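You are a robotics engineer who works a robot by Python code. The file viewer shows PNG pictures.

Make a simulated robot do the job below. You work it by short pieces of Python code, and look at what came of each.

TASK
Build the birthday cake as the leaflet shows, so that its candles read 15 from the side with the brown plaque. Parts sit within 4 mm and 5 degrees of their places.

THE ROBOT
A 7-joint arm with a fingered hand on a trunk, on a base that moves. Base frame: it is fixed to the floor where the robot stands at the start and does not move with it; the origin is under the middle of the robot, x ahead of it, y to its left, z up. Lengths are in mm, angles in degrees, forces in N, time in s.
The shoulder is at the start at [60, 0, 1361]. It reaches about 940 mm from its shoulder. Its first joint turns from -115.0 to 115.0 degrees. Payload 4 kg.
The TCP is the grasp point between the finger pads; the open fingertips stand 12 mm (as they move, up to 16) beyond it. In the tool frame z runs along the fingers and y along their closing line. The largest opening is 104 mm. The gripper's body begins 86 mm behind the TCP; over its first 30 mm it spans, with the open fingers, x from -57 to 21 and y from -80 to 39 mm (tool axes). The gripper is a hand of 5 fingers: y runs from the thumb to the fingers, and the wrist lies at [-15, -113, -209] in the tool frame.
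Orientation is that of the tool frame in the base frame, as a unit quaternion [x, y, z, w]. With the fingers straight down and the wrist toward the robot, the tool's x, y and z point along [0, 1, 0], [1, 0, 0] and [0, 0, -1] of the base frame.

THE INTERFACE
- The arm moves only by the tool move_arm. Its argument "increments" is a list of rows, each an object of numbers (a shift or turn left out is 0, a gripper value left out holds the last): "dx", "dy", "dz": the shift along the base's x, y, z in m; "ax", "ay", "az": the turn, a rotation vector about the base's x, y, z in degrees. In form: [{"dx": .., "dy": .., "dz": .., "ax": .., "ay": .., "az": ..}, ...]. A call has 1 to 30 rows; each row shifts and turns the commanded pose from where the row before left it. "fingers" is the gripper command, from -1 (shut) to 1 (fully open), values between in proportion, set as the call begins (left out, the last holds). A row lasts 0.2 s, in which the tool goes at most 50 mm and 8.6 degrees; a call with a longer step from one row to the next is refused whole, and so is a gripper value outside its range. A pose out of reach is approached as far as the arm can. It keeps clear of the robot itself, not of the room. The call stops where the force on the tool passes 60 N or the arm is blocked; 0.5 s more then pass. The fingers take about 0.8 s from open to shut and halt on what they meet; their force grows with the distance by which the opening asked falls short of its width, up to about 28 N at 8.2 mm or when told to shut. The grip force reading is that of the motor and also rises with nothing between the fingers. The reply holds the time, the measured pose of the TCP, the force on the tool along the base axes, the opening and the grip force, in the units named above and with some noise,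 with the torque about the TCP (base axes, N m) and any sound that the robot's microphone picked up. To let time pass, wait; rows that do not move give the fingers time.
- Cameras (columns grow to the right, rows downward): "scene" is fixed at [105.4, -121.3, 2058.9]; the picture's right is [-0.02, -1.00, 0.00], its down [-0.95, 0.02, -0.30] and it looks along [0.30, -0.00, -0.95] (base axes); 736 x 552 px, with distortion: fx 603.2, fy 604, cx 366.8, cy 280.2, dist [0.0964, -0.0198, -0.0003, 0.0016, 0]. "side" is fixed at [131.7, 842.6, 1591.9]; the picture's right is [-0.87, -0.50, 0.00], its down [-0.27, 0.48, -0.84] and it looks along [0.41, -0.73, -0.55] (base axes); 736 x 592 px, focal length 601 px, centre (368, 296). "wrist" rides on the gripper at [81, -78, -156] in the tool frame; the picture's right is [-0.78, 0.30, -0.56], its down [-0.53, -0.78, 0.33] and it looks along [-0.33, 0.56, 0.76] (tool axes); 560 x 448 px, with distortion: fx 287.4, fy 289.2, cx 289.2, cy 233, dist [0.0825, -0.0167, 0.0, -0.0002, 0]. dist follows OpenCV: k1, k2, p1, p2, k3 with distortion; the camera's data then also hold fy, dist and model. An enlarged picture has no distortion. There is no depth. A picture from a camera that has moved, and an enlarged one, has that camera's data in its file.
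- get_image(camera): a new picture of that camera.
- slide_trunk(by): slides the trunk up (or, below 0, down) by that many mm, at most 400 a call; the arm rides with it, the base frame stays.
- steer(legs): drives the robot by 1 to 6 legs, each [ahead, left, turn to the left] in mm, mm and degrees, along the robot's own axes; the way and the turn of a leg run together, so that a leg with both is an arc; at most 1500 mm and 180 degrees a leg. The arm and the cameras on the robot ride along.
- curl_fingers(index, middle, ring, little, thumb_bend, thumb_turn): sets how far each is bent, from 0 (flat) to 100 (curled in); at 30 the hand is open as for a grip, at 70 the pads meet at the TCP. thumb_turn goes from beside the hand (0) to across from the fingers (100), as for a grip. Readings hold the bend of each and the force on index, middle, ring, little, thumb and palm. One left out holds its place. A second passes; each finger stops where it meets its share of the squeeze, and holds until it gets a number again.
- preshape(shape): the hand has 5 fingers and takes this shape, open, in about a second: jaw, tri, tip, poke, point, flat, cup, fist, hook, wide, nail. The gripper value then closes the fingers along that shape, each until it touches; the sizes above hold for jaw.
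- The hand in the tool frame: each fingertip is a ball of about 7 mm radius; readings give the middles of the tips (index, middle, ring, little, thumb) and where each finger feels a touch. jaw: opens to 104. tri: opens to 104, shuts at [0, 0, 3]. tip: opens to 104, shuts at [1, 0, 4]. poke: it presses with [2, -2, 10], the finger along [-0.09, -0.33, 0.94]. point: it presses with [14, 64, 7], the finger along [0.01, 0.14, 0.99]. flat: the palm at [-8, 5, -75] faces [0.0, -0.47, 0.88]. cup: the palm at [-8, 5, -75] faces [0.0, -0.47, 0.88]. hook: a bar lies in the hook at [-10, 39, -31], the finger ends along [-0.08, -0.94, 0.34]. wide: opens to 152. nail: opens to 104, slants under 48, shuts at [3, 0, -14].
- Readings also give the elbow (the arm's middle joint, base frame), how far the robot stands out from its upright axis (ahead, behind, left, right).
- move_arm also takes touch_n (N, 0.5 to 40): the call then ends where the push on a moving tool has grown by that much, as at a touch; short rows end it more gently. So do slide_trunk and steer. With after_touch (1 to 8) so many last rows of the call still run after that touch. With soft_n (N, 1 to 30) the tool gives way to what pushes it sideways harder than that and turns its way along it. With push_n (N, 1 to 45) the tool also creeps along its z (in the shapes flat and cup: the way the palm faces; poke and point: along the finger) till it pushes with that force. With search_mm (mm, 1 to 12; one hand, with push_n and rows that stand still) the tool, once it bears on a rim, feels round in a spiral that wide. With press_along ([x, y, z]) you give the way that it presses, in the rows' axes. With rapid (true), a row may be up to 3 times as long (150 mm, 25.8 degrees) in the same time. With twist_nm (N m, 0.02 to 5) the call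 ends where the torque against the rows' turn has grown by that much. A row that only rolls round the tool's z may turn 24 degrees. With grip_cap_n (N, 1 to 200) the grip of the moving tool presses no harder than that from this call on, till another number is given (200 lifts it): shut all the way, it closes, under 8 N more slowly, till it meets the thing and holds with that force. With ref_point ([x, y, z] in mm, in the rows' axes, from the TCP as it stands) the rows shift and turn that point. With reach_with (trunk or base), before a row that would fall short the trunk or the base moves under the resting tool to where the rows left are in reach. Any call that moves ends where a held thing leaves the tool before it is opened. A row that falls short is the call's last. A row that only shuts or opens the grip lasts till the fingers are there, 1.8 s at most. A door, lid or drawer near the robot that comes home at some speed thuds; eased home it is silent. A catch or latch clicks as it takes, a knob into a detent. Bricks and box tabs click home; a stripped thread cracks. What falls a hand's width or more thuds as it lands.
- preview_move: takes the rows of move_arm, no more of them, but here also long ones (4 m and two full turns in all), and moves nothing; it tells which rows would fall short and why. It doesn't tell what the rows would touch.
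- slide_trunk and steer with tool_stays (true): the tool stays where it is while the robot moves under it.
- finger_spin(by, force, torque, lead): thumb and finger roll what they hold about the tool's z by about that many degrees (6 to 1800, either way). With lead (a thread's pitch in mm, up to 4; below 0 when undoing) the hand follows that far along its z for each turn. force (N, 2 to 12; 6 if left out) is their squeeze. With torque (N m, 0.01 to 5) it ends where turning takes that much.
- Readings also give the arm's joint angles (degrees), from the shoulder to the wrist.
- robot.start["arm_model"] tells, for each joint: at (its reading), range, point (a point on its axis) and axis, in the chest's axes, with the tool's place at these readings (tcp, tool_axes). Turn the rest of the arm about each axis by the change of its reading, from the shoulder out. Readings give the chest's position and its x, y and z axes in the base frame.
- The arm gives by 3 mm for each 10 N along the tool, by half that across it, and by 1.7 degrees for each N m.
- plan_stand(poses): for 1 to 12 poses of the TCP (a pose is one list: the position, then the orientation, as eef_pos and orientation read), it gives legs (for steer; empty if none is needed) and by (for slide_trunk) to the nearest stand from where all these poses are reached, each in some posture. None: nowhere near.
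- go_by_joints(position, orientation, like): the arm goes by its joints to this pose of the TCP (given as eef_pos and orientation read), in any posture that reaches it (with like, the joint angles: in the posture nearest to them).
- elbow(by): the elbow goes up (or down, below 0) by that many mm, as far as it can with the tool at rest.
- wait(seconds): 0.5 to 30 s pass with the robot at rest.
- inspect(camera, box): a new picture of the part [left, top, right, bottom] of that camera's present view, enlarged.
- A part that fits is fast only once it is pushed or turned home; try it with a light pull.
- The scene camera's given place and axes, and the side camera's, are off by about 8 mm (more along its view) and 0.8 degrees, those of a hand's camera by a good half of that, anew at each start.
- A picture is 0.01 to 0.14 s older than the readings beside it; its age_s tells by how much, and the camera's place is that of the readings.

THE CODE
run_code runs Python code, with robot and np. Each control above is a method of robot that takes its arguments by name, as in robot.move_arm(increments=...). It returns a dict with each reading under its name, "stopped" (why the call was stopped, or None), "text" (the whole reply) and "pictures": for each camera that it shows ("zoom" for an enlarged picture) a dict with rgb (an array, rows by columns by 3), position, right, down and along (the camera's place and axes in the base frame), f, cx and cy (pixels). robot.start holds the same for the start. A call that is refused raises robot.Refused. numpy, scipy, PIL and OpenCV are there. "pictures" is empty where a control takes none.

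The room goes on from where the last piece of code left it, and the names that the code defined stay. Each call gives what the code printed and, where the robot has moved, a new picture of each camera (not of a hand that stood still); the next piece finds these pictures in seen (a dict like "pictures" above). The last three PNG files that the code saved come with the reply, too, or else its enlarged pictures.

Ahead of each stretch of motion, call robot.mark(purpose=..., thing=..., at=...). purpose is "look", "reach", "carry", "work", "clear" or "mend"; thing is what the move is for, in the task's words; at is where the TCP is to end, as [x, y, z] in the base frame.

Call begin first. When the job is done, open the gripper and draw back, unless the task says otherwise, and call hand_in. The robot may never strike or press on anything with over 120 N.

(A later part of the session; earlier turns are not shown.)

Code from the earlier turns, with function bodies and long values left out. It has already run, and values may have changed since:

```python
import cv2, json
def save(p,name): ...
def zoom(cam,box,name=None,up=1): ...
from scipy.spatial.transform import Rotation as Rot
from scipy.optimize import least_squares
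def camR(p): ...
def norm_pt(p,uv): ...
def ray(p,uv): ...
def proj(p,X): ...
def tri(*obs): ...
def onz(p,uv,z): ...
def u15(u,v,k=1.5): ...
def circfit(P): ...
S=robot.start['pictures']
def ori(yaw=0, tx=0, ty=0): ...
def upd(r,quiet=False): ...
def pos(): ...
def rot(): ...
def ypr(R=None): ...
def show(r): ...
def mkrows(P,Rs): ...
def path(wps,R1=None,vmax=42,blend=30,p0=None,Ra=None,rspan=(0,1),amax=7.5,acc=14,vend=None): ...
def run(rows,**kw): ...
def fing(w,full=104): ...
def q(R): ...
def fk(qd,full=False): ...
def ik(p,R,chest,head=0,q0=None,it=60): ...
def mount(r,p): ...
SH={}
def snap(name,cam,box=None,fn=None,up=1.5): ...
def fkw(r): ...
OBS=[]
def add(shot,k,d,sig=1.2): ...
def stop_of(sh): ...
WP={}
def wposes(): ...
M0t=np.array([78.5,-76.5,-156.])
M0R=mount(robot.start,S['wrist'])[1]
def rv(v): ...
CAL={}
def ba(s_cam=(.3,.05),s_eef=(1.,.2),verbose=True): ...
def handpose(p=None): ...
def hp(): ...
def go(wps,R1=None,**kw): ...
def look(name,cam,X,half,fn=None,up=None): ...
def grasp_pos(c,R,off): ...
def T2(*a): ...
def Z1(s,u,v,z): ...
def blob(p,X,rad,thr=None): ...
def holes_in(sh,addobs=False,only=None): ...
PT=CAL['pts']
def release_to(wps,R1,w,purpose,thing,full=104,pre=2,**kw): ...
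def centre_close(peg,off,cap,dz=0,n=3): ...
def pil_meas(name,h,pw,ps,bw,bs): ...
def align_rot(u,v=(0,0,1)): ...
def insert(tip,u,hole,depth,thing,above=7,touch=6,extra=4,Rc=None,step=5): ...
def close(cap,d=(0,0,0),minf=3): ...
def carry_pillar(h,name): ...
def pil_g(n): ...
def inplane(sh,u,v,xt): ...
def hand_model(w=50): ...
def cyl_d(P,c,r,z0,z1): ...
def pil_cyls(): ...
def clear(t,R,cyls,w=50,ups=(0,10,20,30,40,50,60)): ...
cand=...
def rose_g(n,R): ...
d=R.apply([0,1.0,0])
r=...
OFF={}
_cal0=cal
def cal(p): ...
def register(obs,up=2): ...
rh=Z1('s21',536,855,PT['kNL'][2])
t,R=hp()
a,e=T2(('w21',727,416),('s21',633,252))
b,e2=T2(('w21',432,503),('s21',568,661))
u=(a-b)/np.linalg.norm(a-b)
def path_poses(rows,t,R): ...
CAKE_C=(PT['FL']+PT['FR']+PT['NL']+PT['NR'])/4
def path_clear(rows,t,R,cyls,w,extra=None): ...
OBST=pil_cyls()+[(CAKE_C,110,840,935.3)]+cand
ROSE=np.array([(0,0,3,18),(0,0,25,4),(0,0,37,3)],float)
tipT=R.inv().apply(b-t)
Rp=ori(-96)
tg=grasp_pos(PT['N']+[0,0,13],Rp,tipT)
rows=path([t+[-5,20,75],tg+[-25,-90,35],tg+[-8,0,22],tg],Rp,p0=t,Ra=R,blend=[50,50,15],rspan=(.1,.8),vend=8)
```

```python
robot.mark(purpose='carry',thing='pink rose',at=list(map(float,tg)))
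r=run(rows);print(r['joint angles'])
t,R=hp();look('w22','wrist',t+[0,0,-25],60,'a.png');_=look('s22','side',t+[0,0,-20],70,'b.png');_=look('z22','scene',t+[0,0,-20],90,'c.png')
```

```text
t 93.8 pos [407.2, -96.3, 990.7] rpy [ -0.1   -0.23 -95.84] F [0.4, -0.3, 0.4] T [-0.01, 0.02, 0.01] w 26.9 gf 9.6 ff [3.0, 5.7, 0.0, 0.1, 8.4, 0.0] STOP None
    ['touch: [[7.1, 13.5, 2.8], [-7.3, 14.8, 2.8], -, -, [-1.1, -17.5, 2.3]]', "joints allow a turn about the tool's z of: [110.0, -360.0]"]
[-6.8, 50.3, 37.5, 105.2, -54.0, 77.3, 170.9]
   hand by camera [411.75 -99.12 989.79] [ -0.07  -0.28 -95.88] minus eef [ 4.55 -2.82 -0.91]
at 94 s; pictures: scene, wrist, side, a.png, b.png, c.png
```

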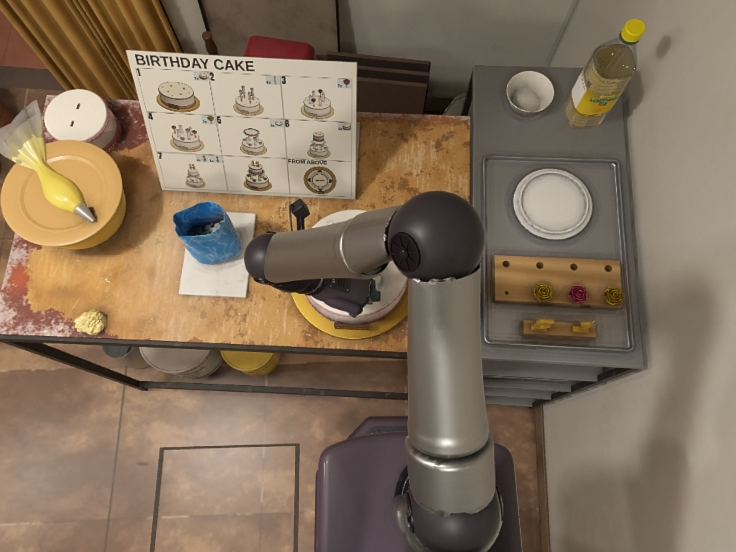

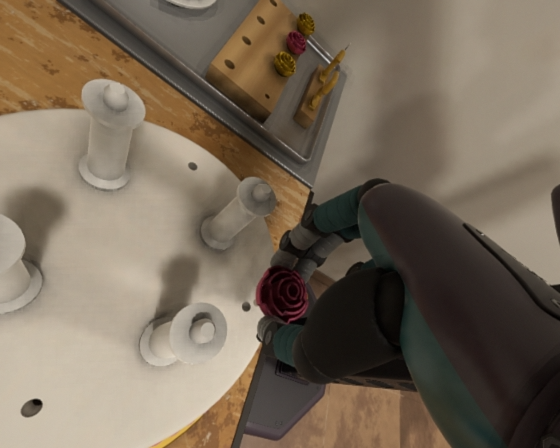

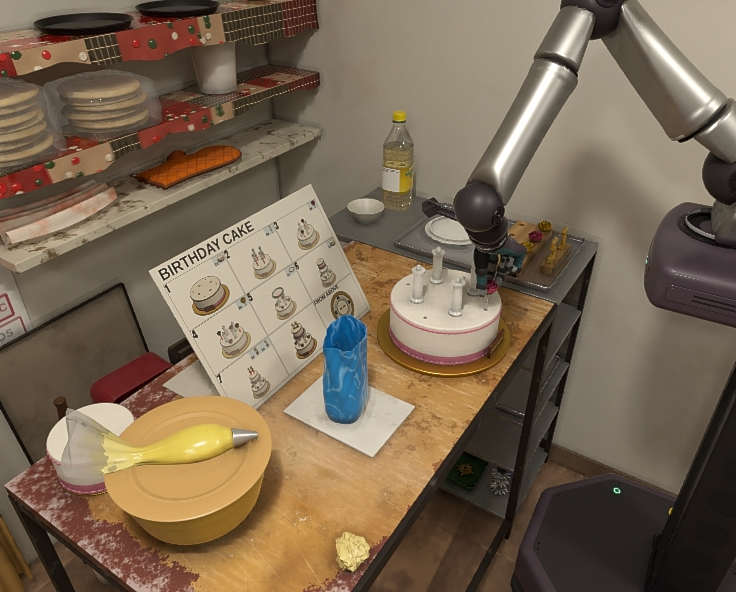

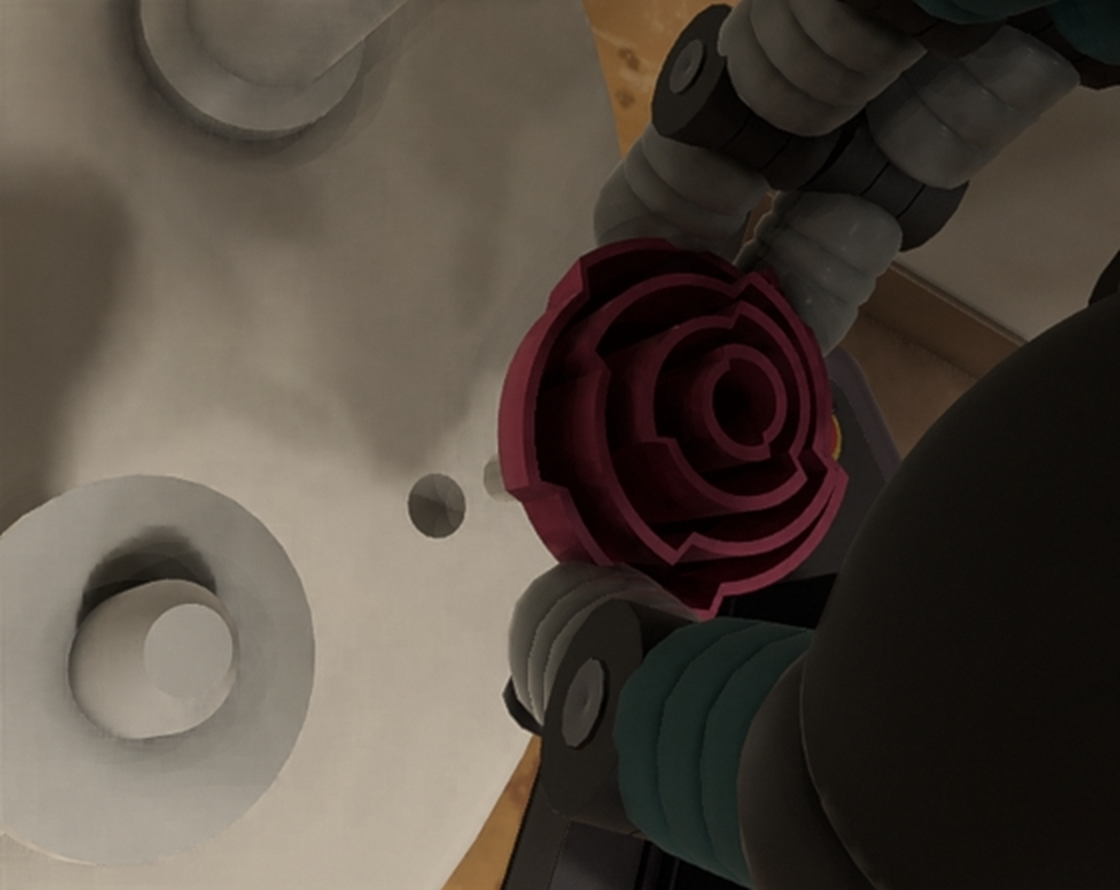

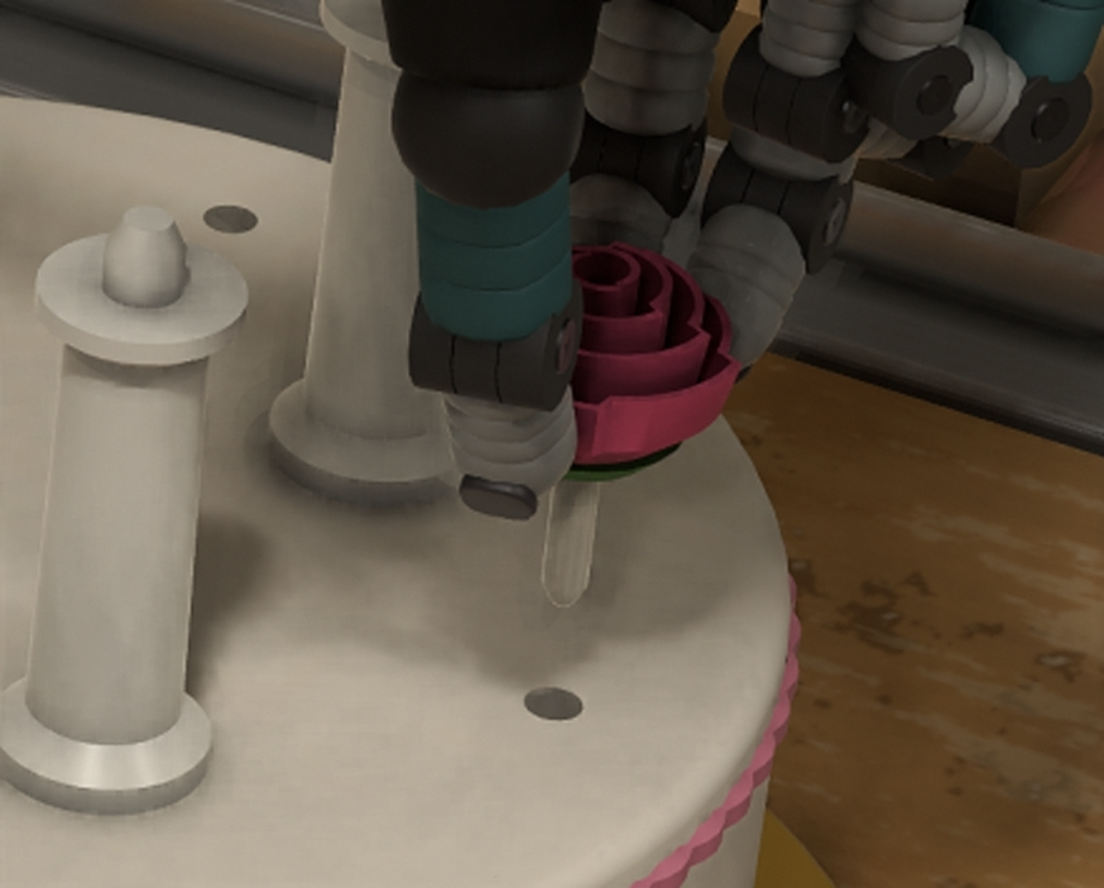

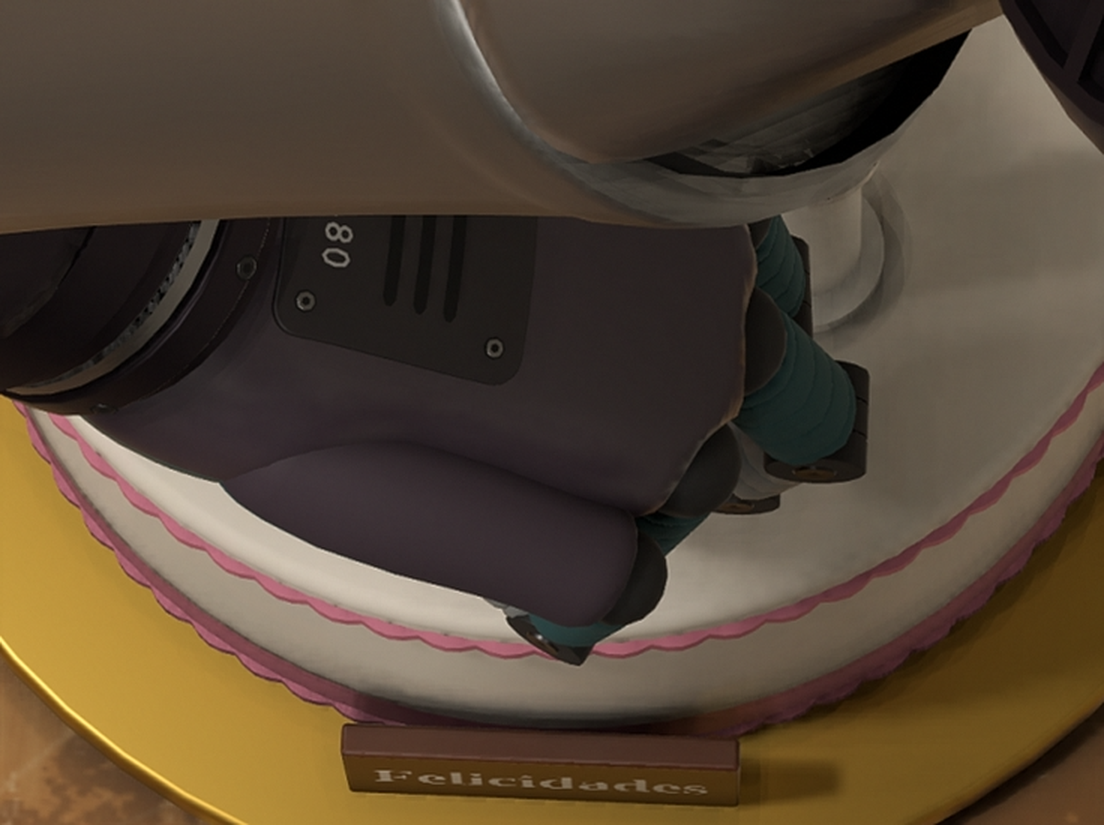

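```python
snap('w22_b','wrist',[10,100,290,430])
OFF.clear()
add('w22',2,dict(N=(436.5,506)),.6)
for n in ('L','R'):
    uv=proj(cal(SH['w22_b']),PT[n]);g_=SH['w22_b']['rgb'].astype(float).mean(2);h=22;u0,v0=int(uv[0]),int(uv[1])
    sub=g_[max(0,v0-h):v0+h,max(0,u0-h):u0+h];m=(sub<np.median(sub)*.8).astype(np.uint8);cs,_=cv2.findContours(m,cv2.RETR_EXTERNAL,cv2.CHAIN_APPROX_NONE);c_=max(cs,key=cv2.contourArea);el=cv2.fitEllipse(cv2.convexHull(c_));b_=np.array(el[0])+[max(0,u0-h),max(0,v0-h)];print(n,uv,b_,el[1])
    OBS.append(('w22_b',n,b_,.6))
add('w19',2,dict(ro1=(615,427),kNL=(268,697),tip0=(611,95),tip1=(754,186)),1.5)
add('s19',1.5,dict(tip0=(360,430),tip1=(474,410)),2.5)
holes_in('w10',True);holes_in('w14',True)
def ba(s_cam=(.8,.07),s_eef=(.8,.12),verbose=True):
    wposes()
    names=sorted({o[1] for o in OBS if not o[1].startswith('tip')}); stops=sorted({stop_of(o[0]) for o in OBS if SH[o[0]]['cam']=='wrist' or o[1].startswith('tip')})
    sts={stop_of(o[0]):SH[o[0]]['state'] for o in OBS}
    X0=[CAL['pts'][n] if n in CAL['pts'] else tri(*[(cal(SH[o[0]]),o[2]) for o in OBS if o[1]==n])[0] for n in names]
    ni={n:i for i,n in enumerate(names)};si={s:i for i,s in enumerate(stops)};ns=len(stops)
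    NP=np.array([norm_pt(SH[o[0]],o[2])[:2] for o in OBS]);W=np.array([SH[o[0]]['f']/o[3] for o in OBS])
    ci=np.array([si[stop_of(o[0])] if SH[o[0]]['cam']=='wrist' else ns+(SH[o[0]]['cam']=='side') for o in OBS])
    ist=np.array([o[1].startswith('tip') for o in OBS]);pi=np.array([0 if o[1].startswith('tip') else ni[o[1]] for o in OBS])
    tsi=np.array([si[stop_of(o[0])] for o in OBS if o[1].startswith('tip')]);tT=np.array([SH[o[0]]['state']['fingertips'][int(o[1][3])] for o in OBS if o[1].startswith('tip')])
    Wt=np.array([WP[s][0] for s in stops]);WR=np.array([WP[s][1] for s in stops]);Et=np.array([sts[s]['eef_pos'] for s in stops]);ER=Rot.from_quat([sts[s]['orientation'] for s in stops]).as_matrix()
    F0=[(S[k]['position'],camR(S[k])) for k in ('scene','side')]
    def unpack(x): return x[:30].reshape(5,6),x[30:30+6*ns].reshape(-1,6),x[30+6*ns:].reshape(-1,3)
    def res(x,split=False):
        c,j,X=unpack(x)
        t=Wt+WR@c[2,:3]+j[:,:3]+c[4,:3];R=rv(j[:,3:]+c[4,3:])@WR@rv(c[2,3:])
        Rh=R@(M0R@rv(c[3,3:])).T;th=t-Rh@(M0t+c[3,:3])
        de=th-Et;dr=Rot.from_matrix(Rh@ER.transpose(0,2,1)).as_rotvec(degrees=True)
        T=np.r_[t,[F0[i][0]+c[i,:3] for i in (0,1)]];RR=np.r_[R,[rv(c[i,3:])@F0[i][1] for i in (0,1)]]
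        P=X[pi].copy();P[ist]=th[tsi]+np.einsum('nij,nj->ni',Rh[tsi],tT)
        v=np.einsum('nji,nj->ni',RR[ci],P-T[ci]);out=((v[:,:2]/v[:,2:]-NP)*W[:,None]).ravel()
        pri=[(j[:,:3]/s_cam[0]).ravel(),(j[:,3:]/s_cam[1]).ravel(),(de/s_eef[0]).ravel(),(dr/s_eef[1]).ravel(),(c/np.array([[8]*3+[.6]*3]*2+[[4]*3+[.4]*3,[5]*3+[.6]*3,[4]*3+[.3]*3])).ravel()]
        for g in (['FL','FR','NL','NR','F','L','R','N'],['pf1','pf2','pf3','pf4'],['ro1','ro2','ro3','ro4'],['kFL','kNL','kNR'],['cFL','cNL','cNR','cFR']):
            z=X[[ni[n] for n in g],2];pri.append((z-z.mean())/.15)
        pri=np.concatenate(pri)
        return (out,pri,de,dr) if split else np.r_[out,pri]
    s=least_squares(res,np.r_[np.zeros(30+6*ns),np.ravel(X0)],loss='soft_l1',f_scale=2,max_nfev=40,x_scale='jac')
    c,j,X=unpack(s.x);out,pri,de,dr=res(s.x,True)
    CAL.update(c=c,pts={n:X[ni[n]] for n in names})
    print('cost',round(s.cost,1),'img rms',np.sqrt((out**2).mean()).round(2));print(c)
    for i,s_ in enumerate(stops): print(s_,'jit',j[i],'hand-eef',de[i],dr[i])
    e=np.linalg.norm(out.reshape(-1,2),axis=1);print([(OBS[i][0],OBS[i][1],float(e[i].round(1))) for i in np.argsort(-e)[:8]])
    return {s_:j[i,:3] for i,s_ in enumerate(stops)}
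J=ba()
def cal(p):
    if p.get('caled'): return p
    p=dict(p);c=CAL['c'];R=camR(p);t=np.array(p['position'],float)
    if p['cam']=='wrist': t=t+R@c[2,:3]+c[4,:3]+OFF.get(p['state']['time'],0);R=rv(c[4,3:])@R@rv(c[2,3:])
    else:
        i=0 if p['cam']=='scene' else 1;t=t+c[i,:3];R=rv(c[i,3:])@R
    p.update(position=t,right=R[:,0],down=R[:,1],along=R[:,2],caled=True);return p
OFF.update(J);PTold=PT;PT=CAL['pts']
for n in ('N','F','L','R','ro3','ro4','w5'): print(n,PT[n],PT[n]-PTold[n])
t,R=hp()
a,e=T2(('w22',744,402),('s22',604,268));b,e2=T2(('w22',498,478),('s22',564,600));u=(a-b)/np.linalg.norm(a-b)
print(a,e,b,e2,np.degrees(u[:2]),np.linalg.norm(a-b));print(R.inv().apply(a-t),R.inv().apply(b-t),b-PT['N'])
```

```text
L [ 59.78 418.27] [ 54.14 407.27] (20.26186752319336, 28.796340942382812)
R [261.05  95.55] [257.5   89.43] (9.764759063720703, 12.935916900634766)
w10 {'L': [-0.1, 0.0], 'N': [0.2, -0.1]}
w14 {'F': [-0.7, 0.5], 'R': [-0.1, 0.6]}
cost 70.0 img rms 0.64
[[-3.34  0.27 -9.04  0.    0.05  0.2 ]
 [-3.39  2.68  7.59  0.2  -0.19  0.03]
 [ 4.16 -3.16  5.28 -0.16 -0.29  0.13]
 [-0.31  5.58  1.6  -0.16 -0.26  0.29]
 [-0.69  2.98 -0.27  0.03 -0.02 -0.05]]
0.0 jit [ 0.09  0.27 -0.03  0.02 -0.02 -0.02] hand-eef [-0.47 -0.2   0.22] [-0.01  0.03  0.05]
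4.7 jit [-0.54  0.28 -0.62  0.05 -0.   -0.01] hand-eef [0.74 0.15 0.72] [-0.08  0.1  -0.08]
9.3 jit [ 0.23 -0.2  -0.3  -0.05  0.02  0.04] hand-eef [-0.31 -0.15  0.02] [0.06 0.02 0.07]
11.5 jit [ 0.68  0.52 -0.02  0.01 -0.02  0.  ] hand-eef [-0.79 -0.24  0.4 ] [-0.01  0.01  0.08]
19.8 jit [-0.16 -0.28  0.11  0.01  0.01 -0.01] hand-eef [ 0.05 -0.01 -0.87] [-0.02 -0.05 -0.07]
42.4 jit [-0.24  0.07  0.16 -0.03  0.01 -0.01] hand-eef [-0.08  0.3  -0.18] [ 0.12 -0.02 -0.04]
59.1 jit [ 0.18 -0.17  0.5  -0.03  0.01 -0.04] hand-eef [-0.45  0.15 -0.13] [ 0.07 -0.03  0.07]
85.4 jit [-0.16 -0.52 -0.    0.03 -0.01  0.02] hand-eef [0.95 0.04 0.29] [-0.11  0.03 -0.08]
93.8 jit [-0.09  0.14  0.17 -0.01 -0.    0.02] hand-eef [ 0.59 -0.17 -0.49] [ 0.02  0.01 -0.01]
[('w19', 'tip1', 4.8), ('z_rack', 'pt3', 2.0), ('w_rack', 'ro3', 2.0), ('w_rack', 'ro4', 2.0), ('w1_rack', 'pt1', 2.0), ('s19', 'tip1', 1.9), ('w_rack', 'ro2', 1.8), ('s_rack', 'ro2', 1.8)]
N [407.66 -95.43 935.91] [-0.38 -0.12  0.65]
F [ 579.3  -104.71  935.92] [-0.54 -0.    0.64]
L [498.05 -14.34 935.9 ] [-0.48 -0.16  0.61]
R [ 488.96 -185.97  935.85] [-0.33  0.01  0.61]
ro3 [ 435.22 -544.04  895.61] [0.09 0.28 0.48]
ro4 [ 431.26 -611.94  895.6 ] [0.15 0.32 0.48]
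w5 [ 371.77 -468.24  937.22] [0.03 0.12 0.38]
   hand by camera [407.75 -96.42 990.21] [ -0.11  -0.21 -95.87] minus eef [ 0.55 -0.12 -0.49]
[ 408.18  -95.51 1001.41] [0.22 0.22] [407.9  -96.18 951.39] [0.12 0.12] [0.32 0.77] 50.02242165642084
[  0.31  -0.9  -11.21] [ 0.2  -0.39 38.81] [ 0.24 -0.75 15.48]
at 94 s; pictures: 252_zoom.png
```

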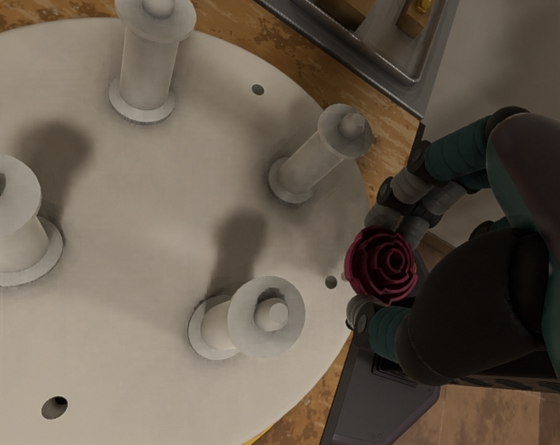

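```python
print(robot.preview_move(increments=[dict(dz=-.005)]*9)['text'])
r=insert(b,u,PT['N'],24,'pink rose',above=6,touch=4,extra=3,Rc=Rot.identity(),step=4);print(r['joint angles'])
t,R=handpose();look('w23','wrist',t+[0,0,-5],60,'a.png');_=look('s23','side',t+[0,0,10],70,'b.png')
```

```text
every row is in reach
fingertips at the last pose, as now bent (base frame): [[414.0, -117.0, 941.0], [398.0, -116.0, 941.0], [384.0, -90.0, 1010.0], [372.0, -89.0, 1015.0], [411.0, -75.0, 942.0]]
t 97.0 pos [408.6, -97.0, 950.6] rpy [ -0.1   -0.23 -95.84] F [-0.5, 0.0, -0.3] T [0.01, 0.01, 0.02] w 27.0 gf 9.1 ff [2.9, 6.0, 0.0, 0.0, 8.7, 0.0] STOP stopped in row 12: the force on the tool changed by as much as was asked; the commanded pose now lies on the row's line, as far along as the tool got
    ['touch: [[7.1, 14.4, 3.2], [-7.3, 13.4, 3.2], -, -, [-1.0, -17.0, 2.4]]', "joints allow a turn about the tool's z of: [110.0, -360.0]", "stopped in row 12: the force on the tool changed by as much as was asked; the commanded pose now lies on the row's line, as far along as the tool got"]
   hand by camera [408.52 -96.55 950.34] [ -0.07  -0.11 -95.84] minus eef [-0.08  0.45 -0.26]
   short of seat by -0.38602923352630114
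[-17.9, 51.5, 22.6, 104.0, -48.6, 67.4, 168.2]
at 97 s; pictures: scene, wrist, side, a.png, b.png
```

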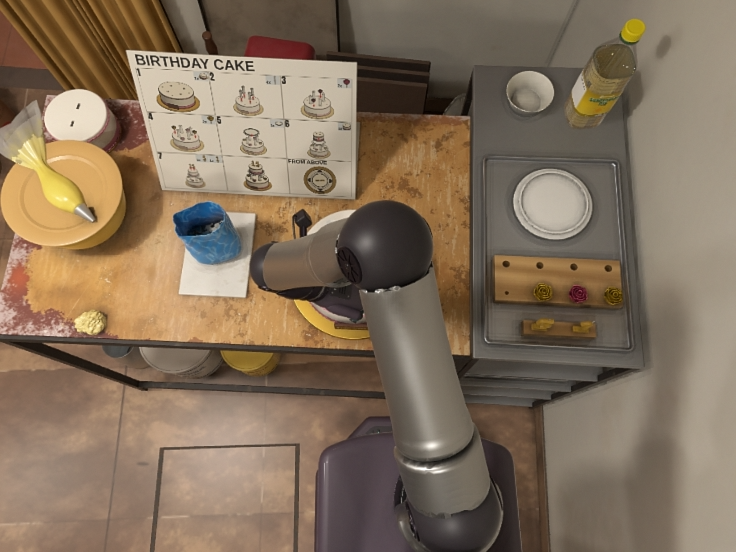

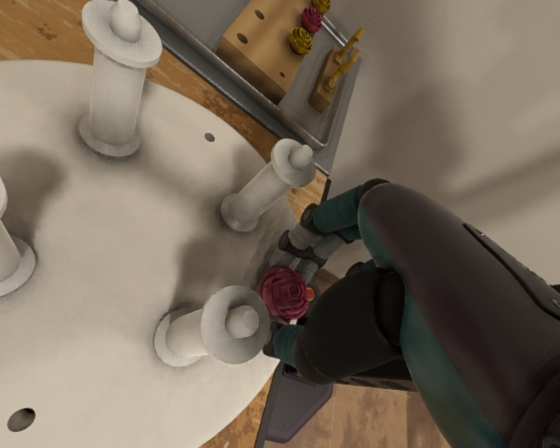

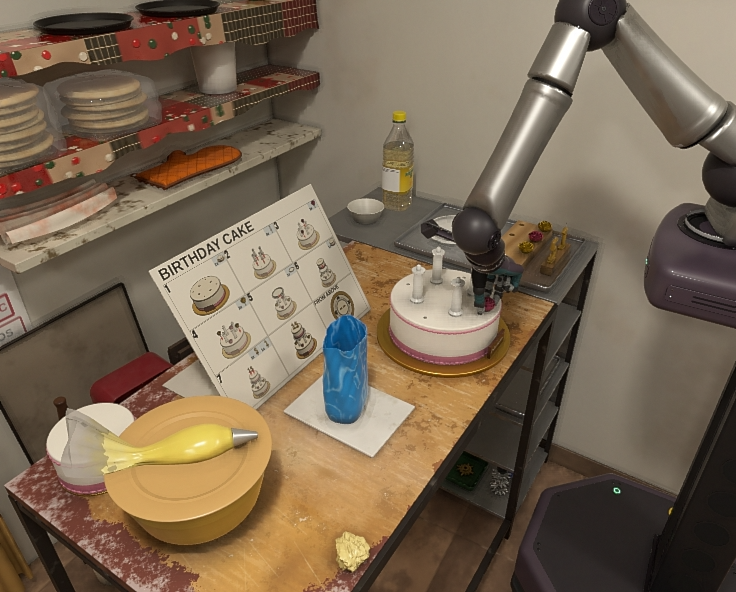

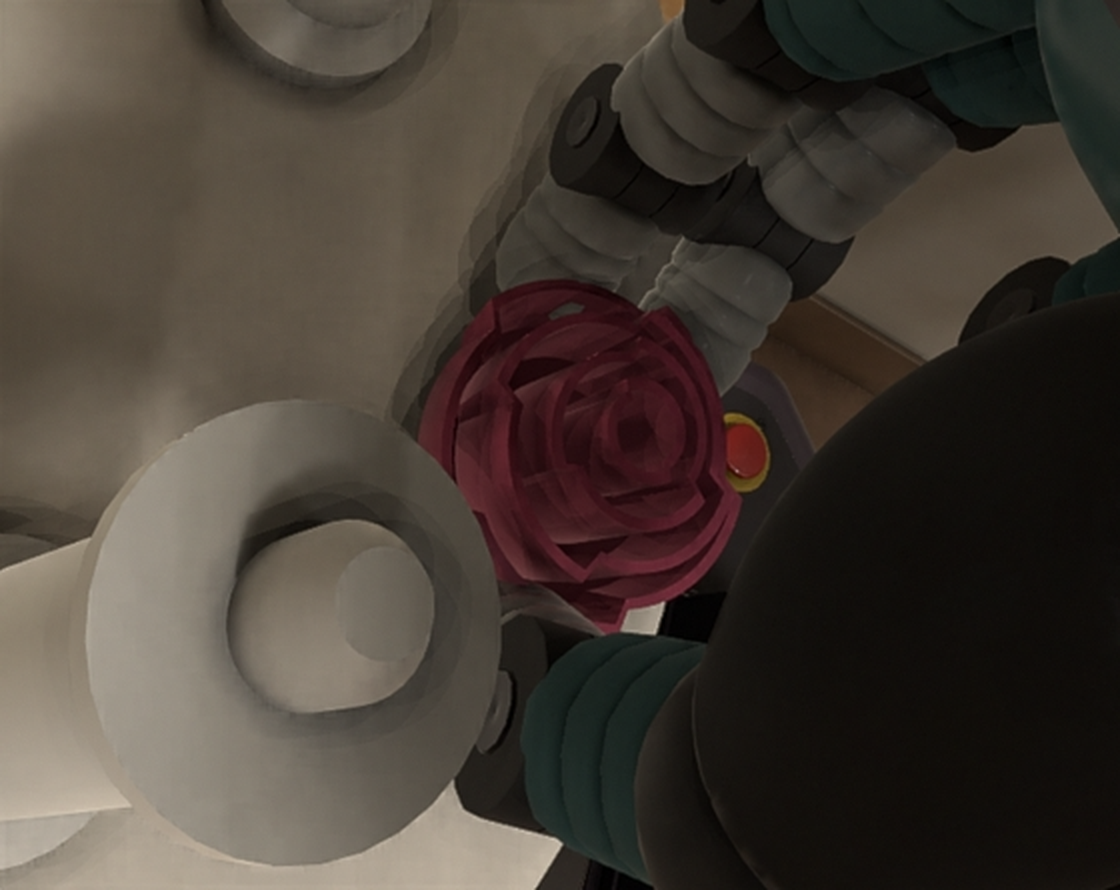

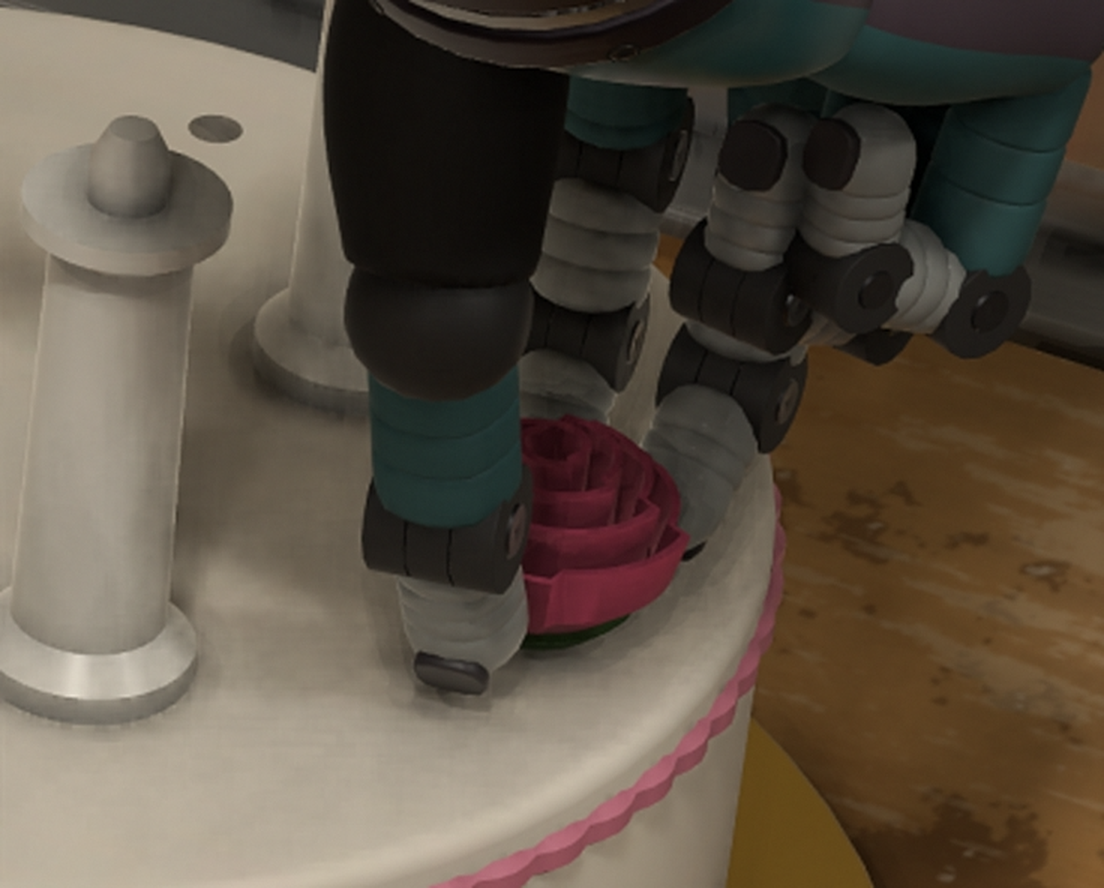

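```python
def to_rose(n,yaw,wps_rel,thing,old,w=53,rspan=(.2,.85),blend=[30,60,30]):
    Rr=ori(yaw);g=grasp_pos([PT[n][0],PT[n][1],886.],Rr,[-0.3,-0.8,0]);t,R=handpose()
    wps=[t+np.array(x,float) for x in wps_rel]+[g+[0,40,125],g+[0,0,65],g+[0,0,3]]
    rows=path(wps,Rr,p0=t,Ra=R,blend=blend,vend=6,rspan=rspan)
    cl=path_clear(rows,t,R,OBST,w);pv=robot.preview_move(increments=rows[:30])['text'];print(len(rows),cl,pv.split('\n')[0])
    if cl[2:].min()<5 or not pv.startswith('every'): return None
    r=release_to(wps,Rr,w,'reach',thing,old=old,blend=blend,vend=6,rspan=rspan)
    t,R=hp();print(R.inv().apply(PT[n]-t),r['joint angles'])
    look('wg','wrist',g,50,'a.png');look('sg','side',g+[0,0,15],70,'b.png');return r
OBST=pil_cyls()+[(CAKE_C,110,840,934)]+cand
r=to_rose('ro3',-35,[(-12,0,75)],'pink rose','pink rose',w=51)
```

```text
19 [  9.  16.  22.  28.  27.  33.  60.  94. 113.  94.  89.  70.  57.  47.  32.  23.  20.  20.  19.] every row is in reach
t 98.7 pos [408.5, -96.9, 950.8] rpy [ -0.1   -0.23 -95.84] F [-0.1, 0.1, -0.7] T [0.03, 0.0, 0.0] w 50.9 gf 0.2 ff [0.0, 0.0, 0.1, 0.0, 0.1, 0.0] STOP None
    ['mean force: [-0.03, 0.18, -0.09]', "joints allow a turn about the tool's z of: [110.0, -360.0]"]
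t 103.8 pos [434.7, -545.3, 888.1] rpy [  0.06   0.36 -35.33] F [-0.5, -0.8, -0.1] T [0.02, 0.0, 0.0] w 50.9 gf 0.0 ff [0.1, 0.0, 0.1, 0.0, 0.0, 0.0] STOP None
    ["joints allow a turn about the tool's z of: [200.0, -330.0]"]
   hand by camera [ 434.89 -543.43  888.64] [ -0.04   0.37 -35.26] minus eef [0.19 1.87 0.54]
[-0.3   0.57 -6.97] [72.1, 63.1, 33.4, 109.7, -151.3, 26.4, 120.5]
at 104 s; pictures: scene, wrist, side, a.png, b.png
```

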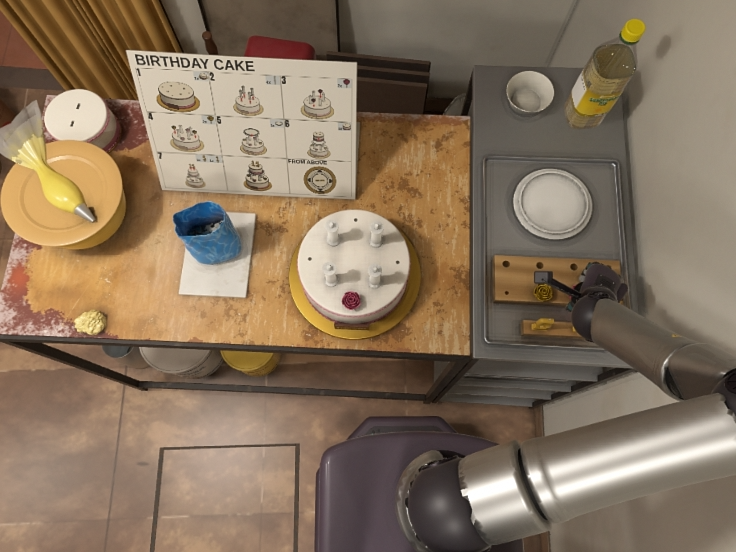

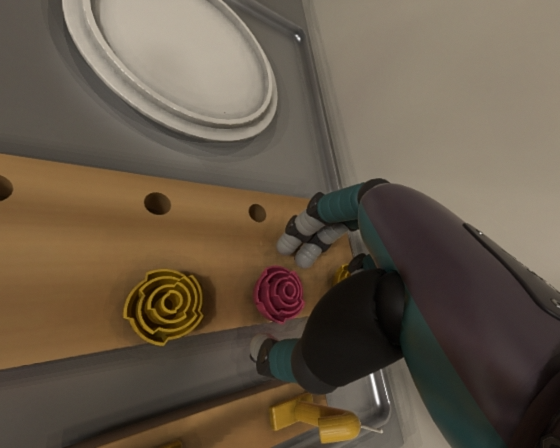

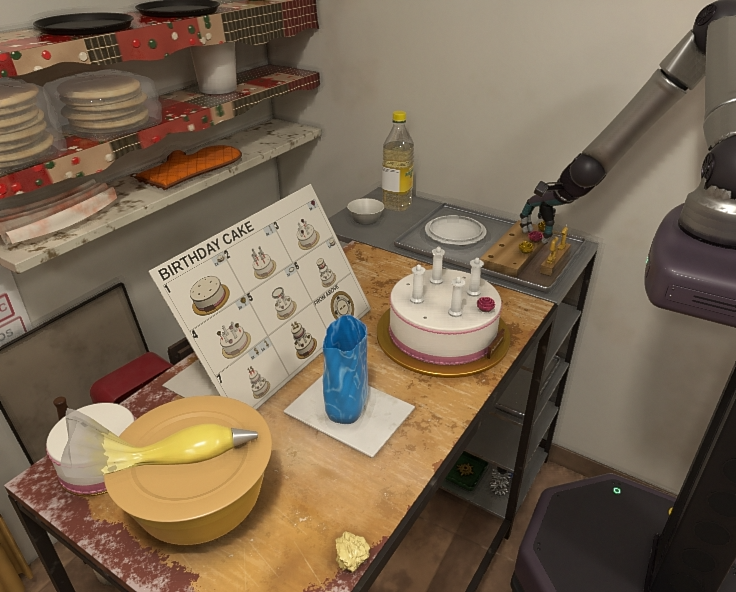

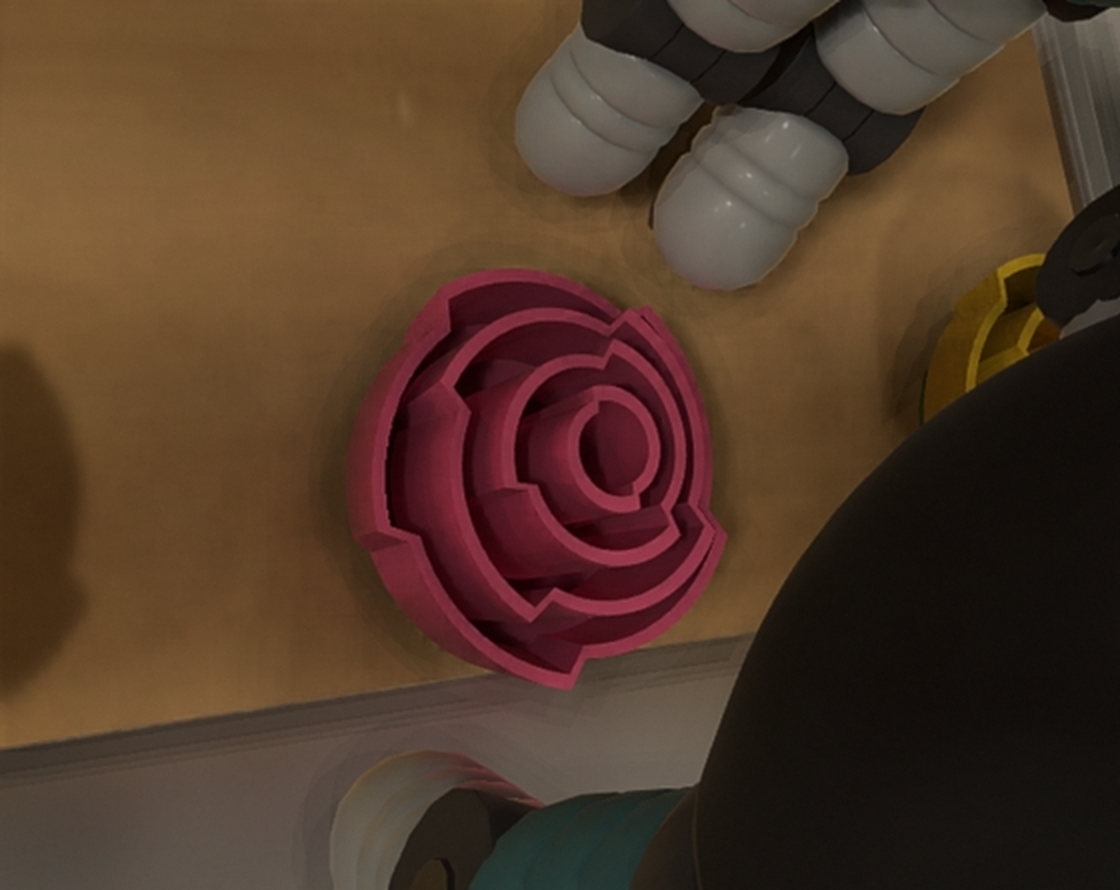

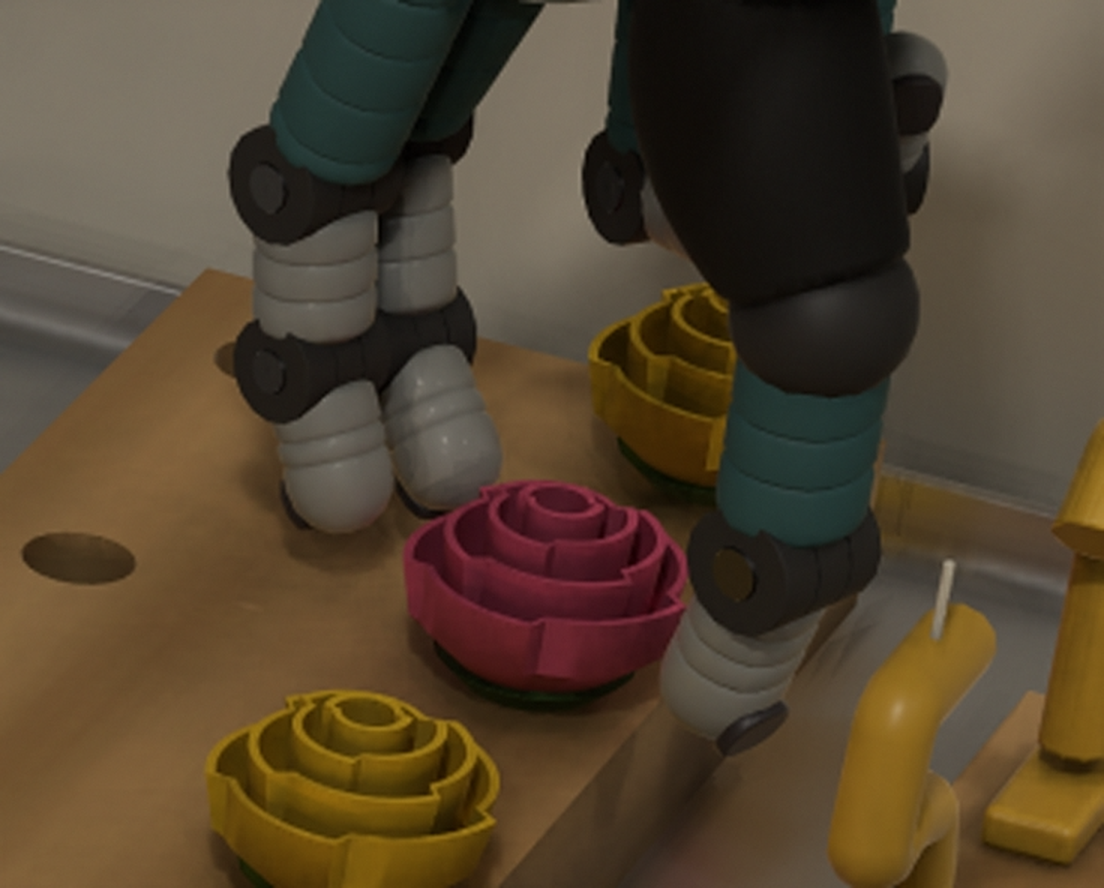

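```python
def rose_close(n,uv):
    t,R=handpose();e=R.inv().apply(Z1('wg',*uv,PT[n][2])-t);print('rose in tool',e)
    d=R.apply([e[0]+.3,e[1]+.8,e[2]+10.5])
    return close(9,d if np.linalg.norm(d)>1 else (0,0,0))
def rose_plan(h,yaw,via,rspan=(.12,.8),blend=None):
    t,R=handpose();Rp=ori(yaw);tg=grasp_pos(PT[h]+[0,0,13],Rp,[0,-.5,39.5])
    rows=path([t+[0,0,85]]+[tg+np.array(v,float) for v in via]+[tg],Rp,p0=t,Ra=R,blend=blend or [45]+[50]*(len(via)-1)+[25],rspan=rspan,vend=8,acc=11)
    cl=path_clear(rows,t,R,OBST,30,ROSE);pv=robot.preview_move(increments=rows[:30])['text'];print(len(rows),cl,pv.split('\n')[0])
    return rows,tg,(cl.min()>=5 and pv.startswith('every'))
def rose_carry(rows,tg,thing):
    robot.mark(purpose='carry',thing=thing,at=list(map(float,tg)))
    r=run(rows);print(r['joint angles'])
    t,R=hp();look('wh','wrist',t+[0,0,-25],60,'a.png');look('sh','side',t+[0,0,-20],70,'b.png');return r
r=rose_close('ro3',(614,449))
rows,tg,ok=rose_plan('F',-4,[(5,-160,62),(3,0,58)])
if ok and r['finger forces'][4]>2: r=rose_carry(rows,tg,'pink rose')
```

```text
rose in tool [ 0.5  -0.17 -6.97]
t 105.5 pos [435.1, -542.8, 884.9] rpy [ -0.05   0.41 -35.33] F [0.2, 0.3, 0.8] T [-0.02, -0.03, -0.01] w 25.1 gf 6.8 ff [2.0, 4.2, 0.0, 0.0, 6.5, 0.0] STOP None
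    ['mean force: [0.5, 0.25, 0.33]', 'touch: [[7.0, 14.9, 2.2], [-7.7, 14.5, 4.1], -, -, [-1.2, -15.9, 2.7]]', "joints allow a turn about the tool's z of: [200.0, -330.0]"]
[[9.0, 19.1, 4.5], [-8.8, 20.5, 4.7], [-25.0, -7.6, -58.1], [-35.5, -7.8, -63.7], [0.4, -22.8, 2.8]]
19 [ 23.  24.  29.  45.  63.  78. 105. 137. 152. 129. 111.  86.  56.  32.  29.  33.  25.  20.  14.] every row is in reach
t 110.5 pos [581.5, -107.5, 988.3] rpy [ 0.34 -0.47 -4.14] F [0.0, -0.3, -0.1] T [-0.01, -0.02, 0.02] w 24.5 gf 6.3 ff [2.0, 4.4, 0.0, 0.0, 6.1, 0.0] STOP None
    ['touch: [[5.9, 13.9, 2.5], [-8.2, 15.9, 4.3], -, -, [-2.5, -16.9, 3.3]]', "joints allow a turn about the tool's z of: [160.0, -360.0]"]
[6.3, 47.1, 28.3, 105.8, -108.8, 28.1, 112.3]
   hand by camera [ 582.17 -105.82  987.15] [ 0.3  -0.44 -4.11] minus eef [ 0.67  1.68 -1.15]
at 111 s; pictures: scene, wrist, side, a.png, b.png
```

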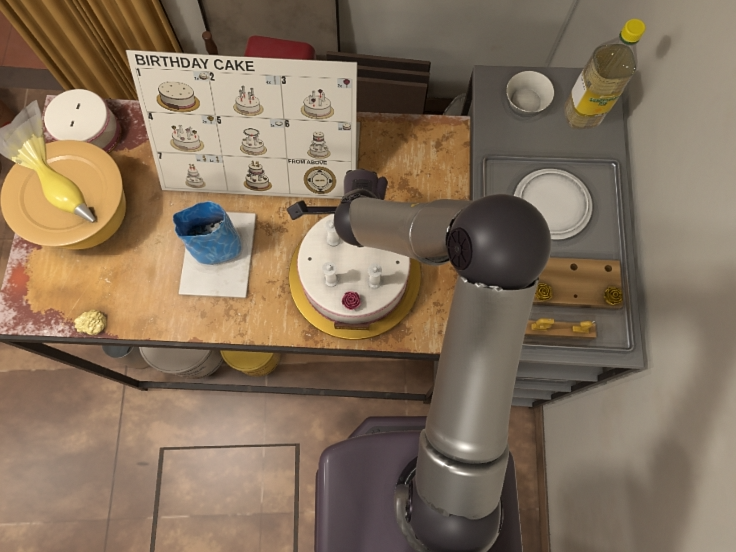

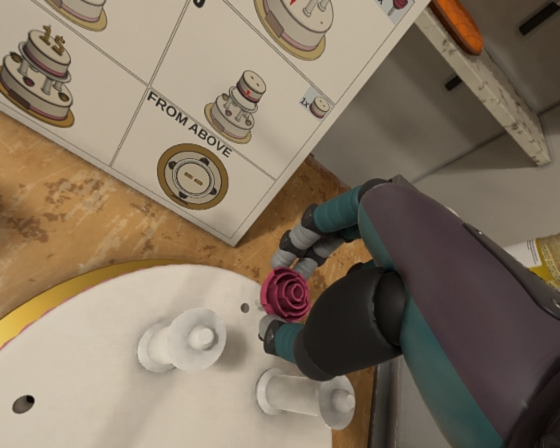

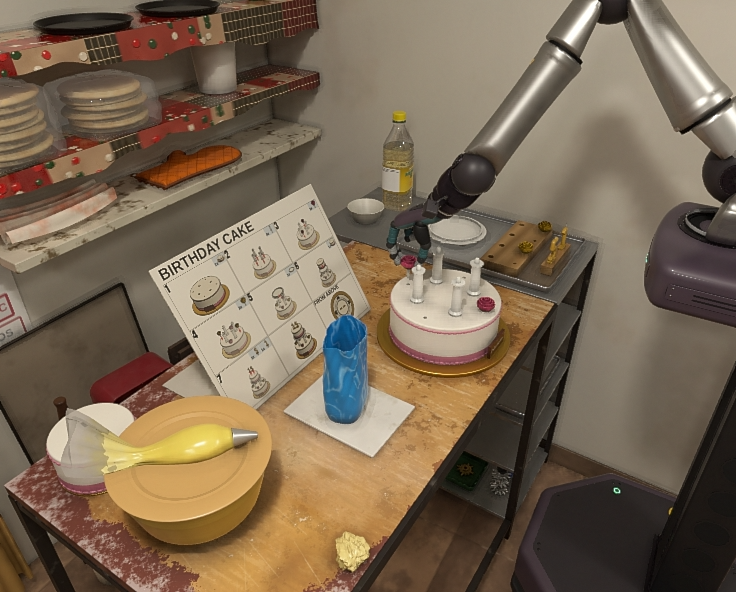

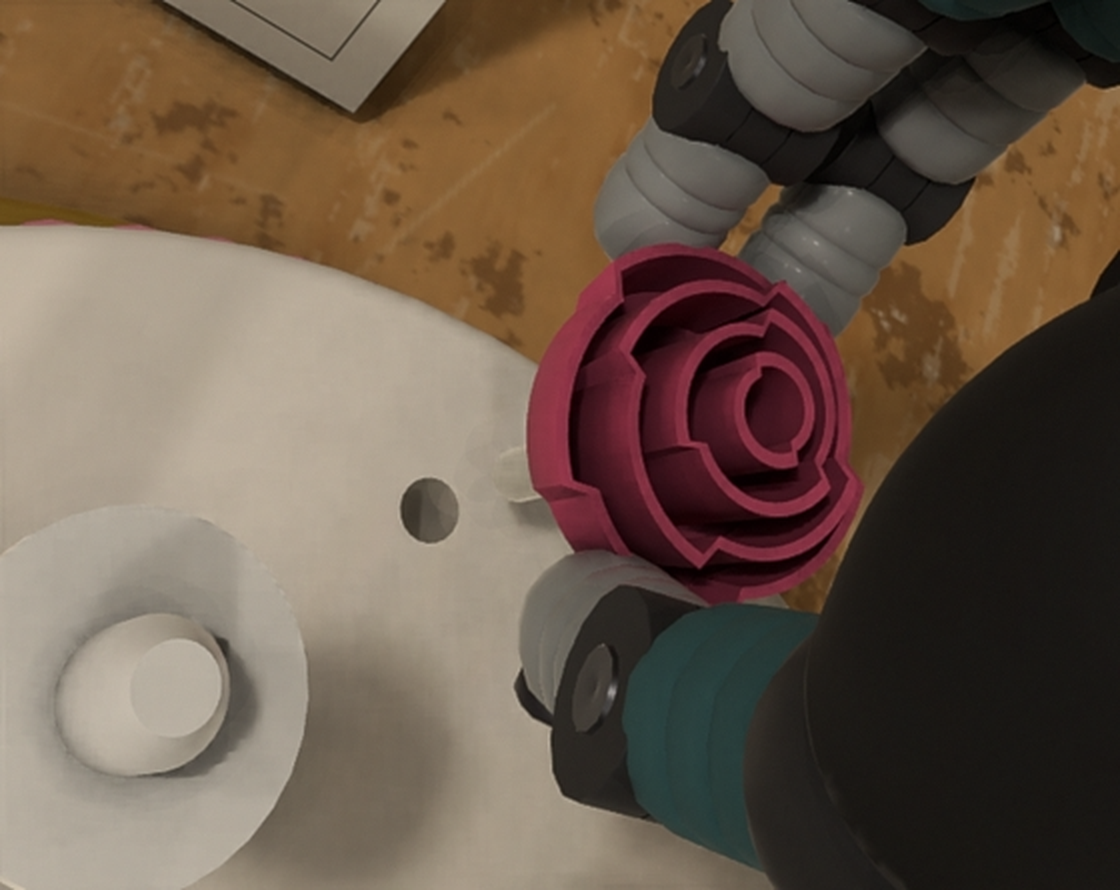

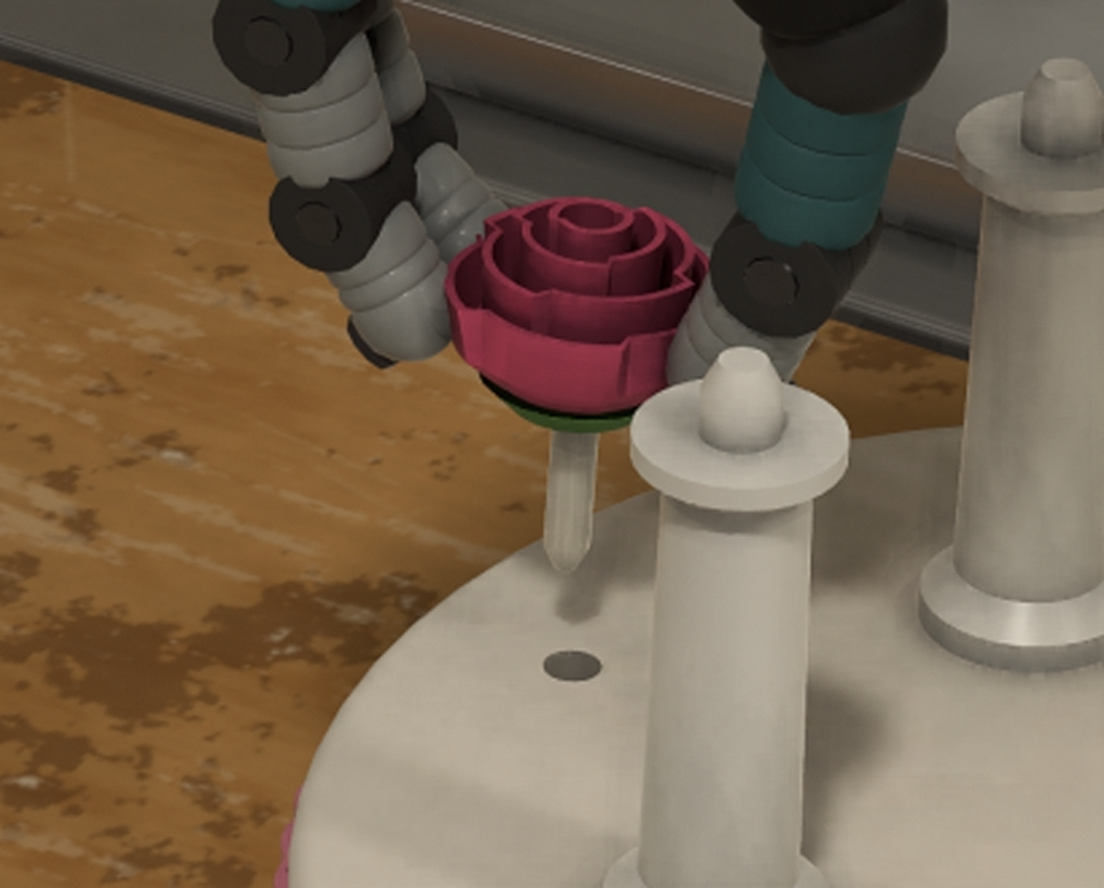

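```python
def rose_meas(h,hole_w,top_w,top_s,tip_w,tip_s,more=()):
    register([('wh',PT[h],hole_w)]+[('wh',X,uv) for X,uv in more])
    t,R=hp()
    a,e=T2(('wh',*top_w),('sh',*top_s));b,e2=T2(('wh',*tip_w),('sh',*tip_s));u=(a-b)/np.linalg.norm(a-b)
    print(a,e,b,e2,'lean',np.degrees(u[:2]),'len',np.linalg.norm(a-b));print('tool',R.inv().apply(a-t),R.inv().apply(b-t),'tip-hole',b-PT[h])
    return b,u
print(Z1('sh',572,666,PT['F'][2])-PT['F'])
b,u=rose_meas('F',(429.5,510.5),(774,410),(592,215),(508,476),(565,568))
```

```text
[-0.2   0.05  0.  ]
   hand shift [-0.12 -0.6   0.51] prior [-0.3  -0.76  0.52] res [np.float64(0.02)]
   hand by camera [ 582.05 -106.42  987.66] [ 0.3  -0.44 -4.11] minus eef [ 0.55  1.08 -0.64]
[ 580.79 -108.82  999.64] [0.09 0.09] [ 582.38 -107.71  948.1 ] [0.3 0.3] lean [-1.77 -1.23] len 51.58255583351767
tool [ -2.42  -0.99 -12.  ] [-1.48  0.13 39.56] tip-hole [ 3.09 -3.   12.18]
at 111 s; pictures: none, as the robot has not moved
```

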